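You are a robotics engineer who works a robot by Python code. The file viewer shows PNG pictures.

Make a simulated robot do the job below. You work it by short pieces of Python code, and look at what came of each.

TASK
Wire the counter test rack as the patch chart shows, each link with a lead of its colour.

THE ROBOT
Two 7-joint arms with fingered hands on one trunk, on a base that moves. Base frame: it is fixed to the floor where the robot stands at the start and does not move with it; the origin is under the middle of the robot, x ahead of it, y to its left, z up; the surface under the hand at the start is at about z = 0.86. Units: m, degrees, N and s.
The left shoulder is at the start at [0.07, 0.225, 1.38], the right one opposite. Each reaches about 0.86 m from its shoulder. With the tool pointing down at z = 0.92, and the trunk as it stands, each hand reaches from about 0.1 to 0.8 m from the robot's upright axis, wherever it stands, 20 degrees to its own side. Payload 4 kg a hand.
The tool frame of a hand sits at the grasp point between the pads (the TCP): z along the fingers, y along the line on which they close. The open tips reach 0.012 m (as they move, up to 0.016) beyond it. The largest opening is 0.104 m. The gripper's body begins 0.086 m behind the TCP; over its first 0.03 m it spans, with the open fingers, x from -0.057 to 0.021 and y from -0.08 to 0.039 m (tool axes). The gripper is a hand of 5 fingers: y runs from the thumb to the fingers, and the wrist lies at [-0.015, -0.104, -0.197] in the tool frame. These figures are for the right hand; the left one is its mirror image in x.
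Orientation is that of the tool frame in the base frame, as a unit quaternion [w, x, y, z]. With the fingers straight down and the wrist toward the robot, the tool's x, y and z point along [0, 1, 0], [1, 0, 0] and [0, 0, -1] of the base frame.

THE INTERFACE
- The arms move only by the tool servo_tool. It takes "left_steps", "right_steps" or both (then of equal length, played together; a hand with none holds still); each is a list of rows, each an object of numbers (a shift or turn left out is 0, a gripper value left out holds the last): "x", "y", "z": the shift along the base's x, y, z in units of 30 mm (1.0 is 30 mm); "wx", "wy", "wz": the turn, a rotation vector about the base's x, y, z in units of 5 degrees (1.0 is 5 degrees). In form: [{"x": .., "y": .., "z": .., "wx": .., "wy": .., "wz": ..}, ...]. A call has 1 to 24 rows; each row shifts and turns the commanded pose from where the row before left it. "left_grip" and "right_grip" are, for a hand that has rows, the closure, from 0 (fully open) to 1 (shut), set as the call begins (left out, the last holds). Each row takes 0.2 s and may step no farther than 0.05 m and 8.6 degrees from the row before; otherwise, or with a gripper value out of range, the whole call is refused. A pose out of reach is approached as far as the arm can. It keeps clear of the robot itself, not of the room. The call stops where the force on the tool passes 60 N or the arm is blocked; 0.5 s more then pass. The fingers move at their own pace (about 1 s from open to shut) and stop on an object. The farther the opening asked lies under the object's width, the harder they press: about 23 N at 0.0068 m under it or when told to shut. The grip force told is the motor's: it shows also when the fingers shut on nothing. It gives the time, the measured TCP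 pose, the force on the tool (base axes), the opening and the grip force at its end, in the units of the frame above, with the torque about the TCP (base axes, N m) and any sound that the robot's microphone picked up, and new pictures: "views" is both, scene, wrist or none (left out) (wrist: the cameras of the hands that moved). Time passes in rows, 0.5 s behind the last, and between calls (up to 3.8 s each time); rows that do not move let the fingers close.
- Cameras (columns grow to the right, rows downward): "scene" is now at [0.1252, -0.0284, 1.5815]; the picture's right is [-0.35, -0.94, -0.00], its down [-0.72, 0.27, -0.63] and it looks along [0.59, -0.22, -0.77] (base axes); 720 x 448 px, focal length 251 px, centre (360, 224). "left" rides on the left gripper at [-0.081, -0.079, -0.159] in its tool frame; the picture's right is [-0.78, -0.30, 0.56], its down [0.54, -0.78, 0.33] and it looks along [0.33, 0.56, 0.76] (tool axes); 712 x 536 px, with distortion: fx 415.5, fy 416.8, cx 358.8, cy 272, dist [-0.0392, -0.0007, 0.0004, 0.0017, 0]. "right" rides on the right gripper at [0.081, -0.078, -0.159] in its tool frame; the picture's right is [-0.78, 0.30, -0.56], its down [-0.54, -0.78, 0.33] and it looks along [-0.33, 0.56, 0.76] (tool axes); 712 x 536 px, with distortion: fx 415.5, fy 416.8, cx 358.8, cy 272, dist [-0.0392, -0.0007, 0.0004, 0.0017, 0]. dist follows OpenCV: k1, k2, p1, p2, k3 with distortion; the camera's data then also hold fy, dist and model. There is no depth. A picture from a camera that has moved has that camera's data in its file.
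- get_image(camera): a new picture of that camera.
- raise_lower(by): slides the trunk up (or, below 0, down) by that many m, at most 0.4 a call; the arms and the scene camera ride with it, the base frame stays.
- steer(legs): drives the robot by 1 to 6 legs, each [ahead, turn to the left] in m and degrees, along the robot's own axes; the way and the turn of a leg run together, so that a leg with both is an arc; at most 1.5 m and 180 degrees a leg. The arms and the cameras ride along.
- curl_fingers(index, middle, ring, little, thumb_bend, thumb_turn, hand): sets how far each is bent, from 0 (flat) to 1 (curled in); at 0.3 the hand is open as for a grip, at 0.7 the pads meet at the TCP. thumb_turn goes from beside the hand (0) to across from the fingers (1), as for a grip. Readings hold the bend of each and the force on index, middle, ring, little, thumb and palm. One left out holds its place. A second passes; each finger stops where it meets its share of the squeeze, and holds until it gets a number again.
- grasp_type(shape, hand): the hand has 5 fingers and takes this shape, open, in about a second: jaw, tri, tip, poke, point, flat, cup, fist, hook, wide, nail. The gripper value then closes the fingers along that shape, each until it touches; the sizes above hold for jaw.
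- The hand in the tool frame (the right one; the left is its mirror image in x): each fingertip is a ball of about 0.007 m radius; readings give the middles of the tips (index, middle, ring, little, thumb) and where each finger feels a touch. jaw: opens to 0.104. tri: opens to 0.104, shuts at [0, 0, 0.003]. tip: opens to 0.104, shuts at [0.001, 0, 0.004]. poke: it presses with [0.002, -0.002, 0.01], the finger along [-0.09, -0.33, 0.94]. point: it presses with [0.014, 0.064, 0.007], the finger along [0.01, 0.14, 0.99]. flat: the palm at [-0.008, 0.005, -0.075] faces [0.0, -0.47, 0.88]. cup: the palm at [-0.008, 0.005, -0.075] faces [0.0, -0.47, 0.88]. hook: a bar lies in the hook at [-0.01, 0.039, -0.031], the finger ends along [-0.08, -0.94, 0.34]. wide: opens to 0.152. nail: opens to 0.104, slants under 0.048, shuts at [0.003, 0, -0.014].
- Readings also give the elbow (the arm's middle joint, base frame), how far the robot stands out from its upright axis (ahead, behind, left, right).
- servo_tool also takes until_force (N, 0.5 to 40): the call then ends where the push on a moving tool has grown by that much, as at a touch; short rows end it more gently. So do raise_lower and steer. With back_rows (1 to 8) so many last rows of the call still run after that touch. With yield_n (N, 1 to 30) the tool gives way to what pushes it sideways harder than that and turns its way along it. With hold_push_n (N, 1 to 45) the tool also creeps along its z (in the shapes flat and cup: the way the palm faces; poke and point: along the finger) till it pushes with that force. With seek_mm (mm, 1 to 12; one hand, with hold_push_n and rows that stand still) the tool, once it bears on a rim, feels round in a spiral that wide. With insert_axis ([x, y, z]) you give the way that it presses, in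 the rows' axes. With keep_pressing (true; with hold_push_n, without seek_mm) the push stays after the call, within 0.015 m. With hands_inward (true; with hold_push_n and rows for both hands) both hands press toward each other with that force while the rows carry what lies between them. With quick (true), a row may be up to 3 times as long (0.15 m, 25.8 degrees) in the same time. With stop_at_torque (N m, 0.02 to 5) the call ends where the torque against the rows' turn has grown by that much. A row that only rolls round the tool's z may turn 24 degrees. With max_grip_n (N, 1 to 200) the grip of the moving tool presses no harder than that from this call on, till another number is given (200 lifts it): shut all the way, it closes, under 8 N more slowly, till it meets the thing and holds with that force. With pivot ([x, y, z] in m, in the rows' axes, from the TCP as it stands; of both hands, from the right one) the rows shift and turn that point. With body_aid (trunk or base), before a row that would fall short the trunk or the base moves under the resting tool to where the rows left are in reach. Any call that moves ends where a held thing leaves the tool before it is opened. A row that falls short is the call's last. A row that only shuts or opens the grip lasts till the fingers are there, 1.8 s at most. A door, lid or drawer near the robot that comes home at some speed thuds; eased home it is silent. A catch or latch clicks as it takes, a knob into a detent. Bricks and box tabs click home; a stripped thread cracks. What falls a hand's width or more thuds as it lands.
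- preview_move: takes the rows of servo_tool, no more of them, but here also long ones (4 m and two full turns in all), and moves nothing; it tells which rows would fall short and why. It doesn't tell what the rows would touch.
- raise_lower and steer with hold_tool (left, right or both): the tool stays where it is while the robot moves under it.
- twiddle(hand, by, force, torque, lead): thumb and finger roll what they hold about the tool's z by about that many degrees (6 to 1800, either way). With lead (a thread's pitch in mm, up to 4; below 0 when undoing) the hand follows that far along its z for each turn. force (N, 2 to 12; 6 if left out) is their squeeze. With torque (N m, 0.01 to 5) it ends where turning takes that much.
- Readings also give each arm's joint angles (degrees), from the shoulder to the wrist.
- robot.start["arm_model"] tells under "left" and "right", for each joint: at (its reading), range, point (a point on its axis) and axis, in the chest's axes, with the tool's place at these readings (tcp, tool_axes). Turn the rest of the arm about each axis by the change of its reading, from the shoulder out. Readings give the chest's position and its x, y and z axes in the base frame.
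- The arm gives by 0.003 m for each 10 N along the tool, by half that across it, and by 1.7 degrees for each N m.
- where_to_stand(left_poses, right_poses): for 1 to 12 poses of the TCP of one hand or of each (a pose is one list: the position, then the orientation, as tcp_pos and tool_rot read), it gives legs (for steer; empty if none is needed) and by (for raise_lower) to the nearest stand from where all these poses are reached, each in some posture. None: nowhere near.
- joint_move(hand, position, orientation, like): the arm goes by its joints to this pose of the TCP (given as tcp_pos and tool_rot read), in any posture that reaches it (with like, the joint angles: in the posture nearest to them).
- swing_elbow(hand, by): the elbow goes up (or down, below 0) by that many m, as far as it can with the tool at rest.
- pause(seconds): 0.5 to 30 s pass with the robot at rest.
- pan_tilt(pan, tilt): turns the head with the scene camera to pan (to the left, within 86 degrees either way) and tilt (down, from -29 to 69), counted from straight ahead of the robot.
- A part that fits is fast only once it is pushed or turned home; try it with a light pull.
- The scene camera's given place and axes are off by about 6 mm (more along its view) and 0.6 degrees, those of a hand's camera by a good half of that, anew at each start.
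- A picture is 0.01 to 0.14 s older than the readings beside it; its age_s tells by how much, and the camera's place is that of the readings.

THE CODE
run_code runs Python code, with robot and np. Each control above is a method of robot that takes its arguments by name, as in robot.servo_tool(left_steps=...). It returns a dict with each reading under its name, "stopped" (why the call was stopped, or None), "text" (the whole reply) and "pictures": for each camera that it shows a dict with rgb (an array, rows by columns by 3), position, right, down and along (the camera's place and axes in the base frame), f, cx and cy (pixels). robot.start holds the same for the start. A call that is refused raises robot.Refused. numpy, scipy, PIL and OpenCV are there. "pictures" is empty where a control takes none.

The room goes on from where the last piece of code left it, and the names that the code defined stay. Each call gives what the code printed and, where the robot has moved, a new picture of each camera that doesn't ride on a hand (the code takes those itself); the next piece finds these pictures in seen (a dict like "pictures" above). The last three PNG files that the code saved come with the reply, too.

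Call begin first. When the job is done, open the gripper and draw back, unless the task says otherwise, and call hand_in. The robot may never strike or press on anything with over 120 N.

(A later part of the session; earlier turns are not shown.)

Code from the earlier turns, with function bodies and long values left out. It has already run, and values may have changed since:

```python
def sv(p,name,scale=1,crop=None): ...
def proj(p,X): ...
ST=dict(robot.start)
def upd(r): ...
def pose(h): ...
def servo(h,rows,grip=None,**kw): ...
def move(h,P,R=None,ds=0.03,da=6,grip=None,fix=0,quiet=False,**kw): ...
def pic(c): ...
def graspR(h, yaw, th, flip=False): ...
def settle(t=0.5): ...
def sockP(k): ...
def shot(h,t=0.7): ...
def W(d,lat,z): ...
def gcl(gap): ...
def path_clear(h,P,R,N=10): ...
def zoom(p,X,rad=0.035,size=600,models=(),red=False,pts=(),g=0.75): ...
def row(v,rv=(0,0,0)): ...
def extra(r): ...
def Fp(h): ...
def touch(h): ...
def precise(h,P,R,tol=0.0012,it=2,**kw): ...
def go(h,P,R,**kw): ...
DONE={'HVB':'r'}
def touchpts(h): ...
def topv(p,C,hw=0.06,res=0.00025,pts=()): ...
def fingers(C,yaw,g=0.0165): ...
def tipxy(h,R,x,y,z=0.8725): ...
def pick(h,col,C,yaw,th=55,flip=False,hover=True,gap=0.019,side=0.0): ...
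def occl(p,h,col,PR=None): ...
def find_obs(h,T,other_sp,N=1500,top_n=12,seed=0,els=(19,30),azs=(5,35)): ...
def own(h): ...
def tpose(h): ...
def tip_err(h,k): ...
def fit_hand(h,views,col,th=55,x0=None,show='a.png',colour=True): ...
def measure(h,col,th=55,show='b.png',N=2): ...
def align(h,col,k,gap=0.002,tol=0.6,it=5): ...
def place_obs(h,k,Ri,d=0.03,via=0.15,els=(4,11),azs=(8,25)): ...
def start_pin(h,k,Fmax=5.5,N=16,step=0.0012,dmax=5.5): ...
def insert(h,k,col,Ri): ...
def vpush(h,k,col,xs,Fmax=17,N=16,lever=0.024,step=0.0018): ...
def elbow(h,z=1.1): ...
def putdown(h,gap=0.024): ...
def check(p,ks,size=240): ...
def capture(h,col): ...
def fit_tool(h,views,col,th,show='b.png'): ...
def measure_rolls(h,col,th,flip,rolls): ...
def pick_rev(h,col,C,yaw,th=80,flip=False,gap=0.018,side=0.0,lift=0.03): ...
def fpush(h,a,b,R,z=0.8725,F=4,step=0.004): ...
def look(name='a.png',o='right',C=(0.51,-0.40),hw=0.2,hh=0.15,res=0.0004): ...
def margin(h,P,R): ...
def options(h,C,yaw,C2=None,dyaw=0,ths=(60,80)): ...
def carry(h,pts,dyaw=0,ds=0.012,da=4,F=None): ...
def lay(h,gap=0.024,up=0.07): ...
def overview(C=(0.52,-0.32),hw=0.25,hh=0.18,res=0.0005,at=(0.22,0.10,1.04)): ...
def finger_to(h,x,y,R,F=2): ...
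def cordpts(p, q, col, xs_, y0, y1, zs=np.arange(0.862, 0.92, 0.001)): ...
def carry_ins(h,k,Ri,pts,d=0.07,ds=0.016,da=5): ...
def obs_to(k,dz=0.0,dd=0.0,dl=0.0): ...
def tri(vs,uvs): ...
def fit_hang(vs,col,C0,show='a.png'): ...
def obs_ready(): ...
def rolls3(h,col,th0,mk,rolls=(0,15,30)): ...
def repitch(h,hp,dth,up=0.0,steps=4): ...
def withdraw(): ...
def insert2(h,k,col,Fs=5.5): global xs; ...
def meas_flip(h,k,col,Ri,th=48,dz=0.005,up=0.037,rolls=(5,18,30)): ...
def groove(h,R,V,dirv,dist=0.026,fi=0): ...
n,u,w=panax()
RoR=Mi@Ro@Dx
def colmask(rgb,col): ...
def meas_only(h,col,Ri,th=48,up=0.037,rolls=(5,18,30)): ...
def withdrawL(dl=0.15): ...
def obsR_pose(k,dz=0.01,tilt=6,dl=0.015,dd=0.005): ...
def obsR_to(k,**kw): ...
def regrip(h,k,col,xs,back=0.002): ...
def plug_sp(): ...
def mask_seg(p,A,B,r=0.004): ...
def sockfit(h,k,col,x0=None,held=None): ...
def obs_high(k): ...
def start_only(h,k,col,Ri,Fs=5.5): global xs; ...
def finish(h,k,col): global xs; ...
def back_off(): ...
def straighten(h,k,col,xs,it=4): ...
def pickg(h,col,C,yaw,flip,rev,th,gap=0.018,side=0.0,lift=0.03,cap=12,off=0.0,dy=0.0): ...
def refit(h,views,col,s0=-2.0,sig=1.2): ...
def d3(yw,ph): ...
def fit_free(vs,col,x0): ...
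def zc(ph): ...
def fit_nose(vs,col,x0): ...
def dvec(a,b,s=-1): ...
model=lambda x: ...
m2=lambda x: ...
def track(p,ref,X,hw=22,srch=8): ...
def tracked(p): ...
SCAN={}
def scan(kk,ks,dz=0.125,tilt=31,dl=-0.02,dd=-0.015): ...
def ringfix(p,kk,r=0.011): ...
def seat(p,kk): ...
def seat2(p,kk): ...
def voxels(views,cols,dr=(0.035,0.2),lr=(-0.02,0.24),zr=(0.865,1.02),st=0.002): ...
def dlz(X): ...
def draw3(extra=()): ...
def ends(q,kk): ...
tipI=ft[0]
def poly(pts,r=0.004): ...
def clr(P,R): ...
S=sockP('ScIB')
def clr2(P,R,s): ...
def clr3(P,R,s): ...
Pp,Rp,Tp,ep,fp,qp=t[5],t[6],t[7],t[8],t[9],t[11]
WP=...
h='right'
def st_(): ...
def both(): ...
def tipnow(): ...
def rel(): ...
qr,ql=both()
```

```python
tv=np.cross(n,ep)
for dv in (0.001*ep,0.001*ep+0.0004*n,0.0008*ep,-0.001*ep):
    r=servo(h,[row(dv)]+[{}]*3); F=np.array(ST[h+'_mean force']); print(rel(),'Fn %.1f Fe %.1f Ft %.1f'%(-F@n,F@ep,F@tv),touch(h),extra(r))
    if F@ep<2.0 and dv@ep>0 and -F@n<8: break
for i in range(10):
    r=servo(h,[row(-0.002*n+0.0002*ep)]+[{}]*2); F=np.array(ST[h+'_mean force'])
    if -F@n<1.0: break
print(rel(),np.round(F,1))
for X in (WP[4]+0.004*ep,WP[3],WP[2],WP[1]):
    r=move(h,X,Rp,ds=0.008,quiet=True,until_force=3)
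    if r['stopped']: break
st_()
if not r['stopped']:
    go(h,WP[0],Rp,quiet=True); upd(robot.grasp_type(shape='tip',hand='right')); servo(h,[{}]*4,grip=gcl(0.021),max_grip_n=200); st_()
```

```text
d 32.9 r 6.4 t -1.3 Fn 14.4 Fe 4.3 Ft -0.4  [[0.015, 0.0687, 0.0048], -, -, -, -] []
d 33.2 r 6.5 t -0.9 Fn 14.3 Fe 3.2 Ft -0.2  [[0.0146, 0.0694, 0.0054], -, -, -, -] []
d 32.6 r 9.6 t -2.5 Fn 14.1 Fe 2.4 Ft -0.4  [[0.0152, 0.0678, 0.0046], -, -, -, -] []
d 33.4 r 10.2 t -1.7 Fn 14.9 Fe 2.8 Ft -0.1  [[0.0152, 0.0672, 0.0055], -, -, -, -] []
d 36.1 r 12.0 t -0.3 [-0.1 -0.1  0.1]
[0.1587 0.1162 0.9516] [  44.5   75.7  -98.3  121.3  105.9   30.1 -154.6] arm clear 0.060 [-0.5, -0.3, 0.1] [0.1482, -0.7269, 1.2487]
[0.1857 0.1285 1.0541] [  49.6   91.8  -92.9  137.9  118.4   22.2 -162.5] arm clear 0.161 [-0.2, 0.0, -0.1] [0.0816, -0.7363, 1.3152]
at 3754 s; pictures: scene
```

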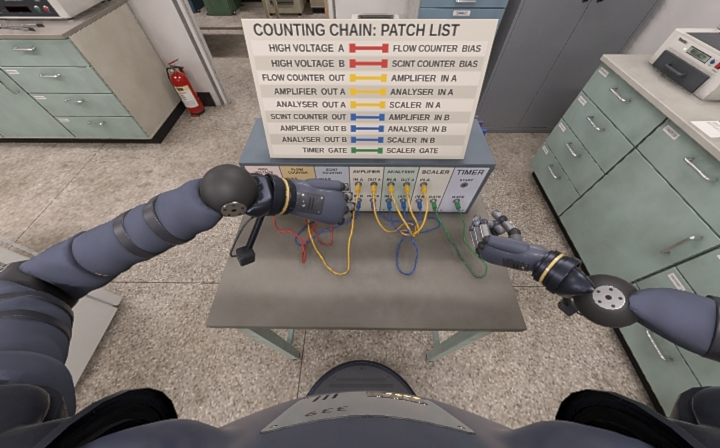

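```python
go('left',W(0.24,-0.33,1.10),graspR('left',0,66,True),quiet=True); go('left',W(0.24,-0.55,1.10),graspR('left',10,66,True),quiet=True)
Pw,Rw=obsR_pose('ScIB',dz=0.16,tilt=34,dl=0.03,dd=0.06); print(path_clear('right',Pw,Rw)); go('right',Pw,Rw,quiet=True); print(ST['right_joint angles'])
im=scan('ScIB',['ScG','ScIB','AnOB','ScIA'],dz=0.13,dl=-0.055,tilt=34); q=SCAN['ScIB']; sv(im,'a.png')
print([(kk,round(float(seat2(q,kk)),1)) for kk in ('ScG','ScIB','AnOB','AnIB','ScIA','AnOA','AnIA')]); print(ST['right_joint angles'])
```

```text
(np.float64(0.117), np.float64(0.576))
[43.6, 78.9, -56.3, 100.1, -37.4, 61.5, -14.5]
ScIB (np.float64(0.04), np.float64(0.6)) 0.057
[('ScG', 8.0), ('ScIB', 8.1), ('AnOB', 8.2), ('AnIB', 8.3), ('ScIA', 8.6), ('AnOA', 8.5), ('AnIA', 8.9)]
[50.6, 59.5, -59.5, 90.7, -50.2, 58.1, -4.8]
at 3763 s; pictures: scene, a.png
```

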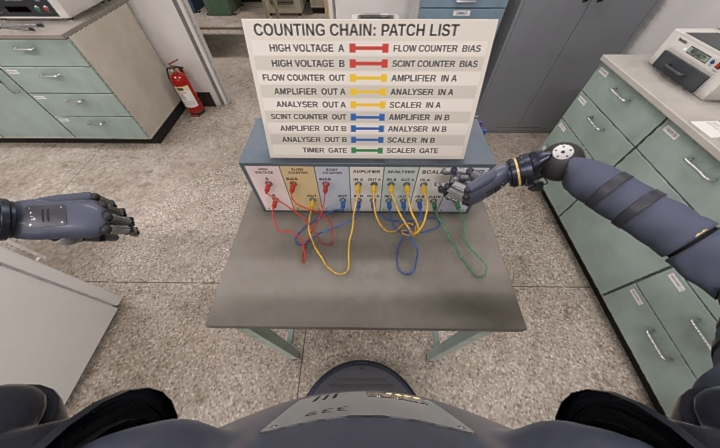

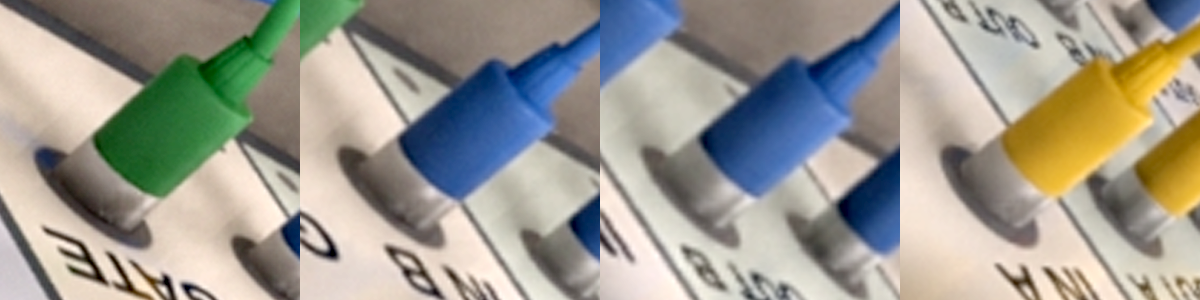

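```python
settle(30); settle(30)
V2={}; tab={kk:[] for kk in DONE}
for kk,dz,dl,tilt in (('ScG',0.125,-0.02,31),('ScIB',0.13,-0.055,34),('AnIB',0.13,-0.055,34),('AmOB',0.135,-0.095,40),('AmIB',0.135,-0.055,34),('SO',0.135,-0.04,31),('SO',0.135,-0.095,40),('FO',0.13,-0.055,34),('HVB',0.135,-0.02,31)):
    if scan(kk,[kk],dz=dz,dl=dl,tilt=tilt) is None: continue
    q=SCAN[kk]; V2[(kk,dl)]=q
    for k2 in DONE:
        S_=sockP(k2); z=(S_-q['position'])@q['along']; dist=np.linalg.norm(S_-q['position'])
        if z<0.05 or dist>0.31: continue
        uv=proj(q,S_)
        if 25<uv[0]<380 and 50<uv[1]<400: tab[k2].append((round(float(dist),2),round(float(seat2(q,k2)),1)))
for kk,v in tab.items(): print(kk,DONE[kk],v)
sv(np.hstack([zoom(q_,sockP(kk)-0.006*n,rad=0.015,size=330)[0] for kk,q_ in (('FO',V2[('FO',-0.055)]),('HVB',V2[('HVB',-0.02)]),('AmIA',V2[('AmIB',-0.055)]),('ScIB',V2[('ScIB',-0.055)]))]),'a.png')
```

```text
ScG (np.float64(0.039), np.float64(0.6)) 0.105
ScIB (np.float64(0.04), np.float64(0.6)) 0.057
AnIB (np.float64(0.04), np.float64(0.51)) 0.057
AmOB (np.float64(0.04), np.float64(0.428)) 0.042
AmIB (np.float64(0.039), np.float64(0.421)) 0.061
SO (np.float64(0.041), np.float64(0.389)) 0.062
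SO (np.float64(0.04), np.float64(0.341)) 0.046
FO (np.float64(0.038), np.float64(0.29)) 0.058
right at [ 0.6543 -0.1157  1.072 ] err 4.2mm 0.4deg F [-1.3, -1.3, 0.2] q [63.4, 21.1, -78.2, 88.3, -85.3, 34.3, 37.8]
HVB (np.float64(0.041), np.float64(0.218)) 0.062
HVB r [(0.31, 8.2)]
TG g [(0.25, 8.2)]
ScG g [(0.3, 8.1), (0.25, 8.1)]
ScIB b [(0.28, 8.1)]
AnOB b [(0.25, 8.2)]
AnIB b [(0.28, 8.1)]
AmOB b [(0.25, 8.3), (0.25, 8.2)]
AmIB b [(0.28, 8.8), (0.28, 10.0), (0.26, 8.4)]
SO b [(0.29, 10.1), (0.25, 8.0)]
FO y [(0.28, 8.9)]
HVA r [(0.28, 8.0)]
FB r [(0.28, 8.2), (0.22, 7.8)]
SB r [(0.3, 8.2), (0.25, 8.0), (0.2, 7.8)]
AmIA y [(0.25, 8.5), (0.25, 8.5), (0.22, 8.3), (0.18, 8.3)]
AmOA y [(0.28, 8.8), (0.21, 8.7), (0.21, 8.7), (0.18, 8.6)]
AnIA y [(0.24, 8.5), (0.18, 8.2)]
AnOA y [(0.29, 8.5), (0.21, 8.2)]
ScIA y [(0.24, 8.7)]
at 3839 s; pictures: scene, a.png
```

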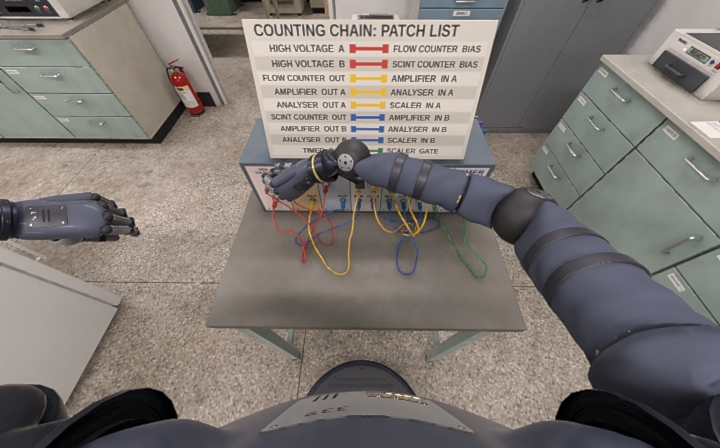

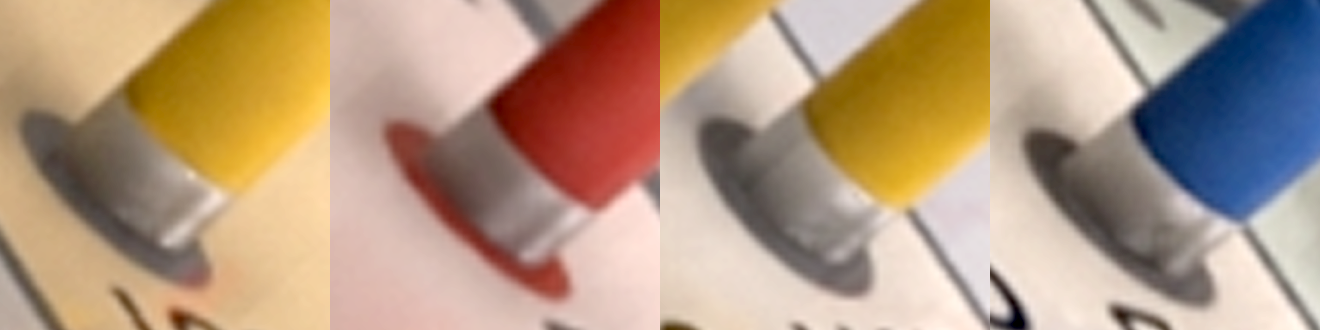

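```python
P,R=pose('right'); X=P-0.10*n+[0,0,0.06]+0.05*u; print(path_clear('right',X,R)); go('right',X,R,quiet=True)
X=W(0.26,0.22,1.16); print(path_clear('right',X,RoR)); go('right',X,RoR,quiet=True)
P,R=pose('left'); go('left',P+[-0.04,0.02,0.03],R,quiet=True)
r=upd(robot.servo_tool(left_steps=[{}]*6,right_steps=[{}]*6,left_grip=0.0,right_grip=0.0,max_grip_n=200)); settle(2)
print(pose('left')[0],pose('right')[0],ST['left_finger_gap'],ST['right_finger_gap'],ST['left_mean force'],ST['right_mean force'],touch('left'),touch('right'))
ps=pic('scene'); sv(ps['rgb'][10:300,220:520],'a.png',3.5)
```

```text
(np.float64(0.041), np.float64(0.214))
(np.float64(0.15), np.float64(0.234))
[0.4833 0.2615 1.1314] [ 0.399  -0.5148  1.1611] 0.1013 0.0964 [-0.04, -0.01, 0.01] [0.16, -0.09, -0.06] None None
at 3854 s; pictures: scene, a.png
```

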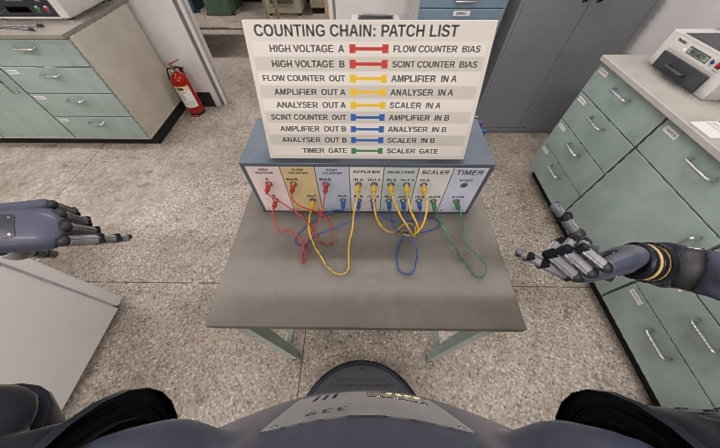

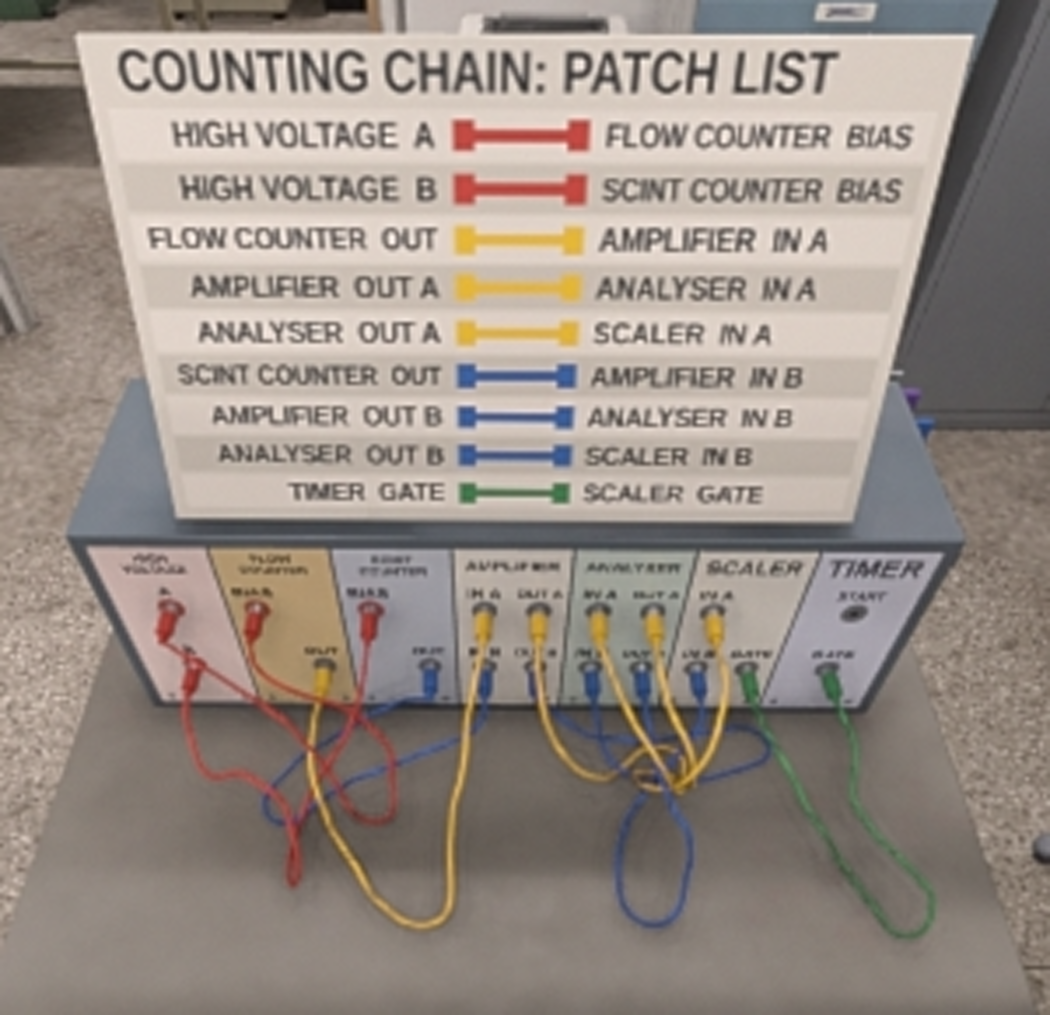

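Request:
hand_in()

```text
Handed in.
```

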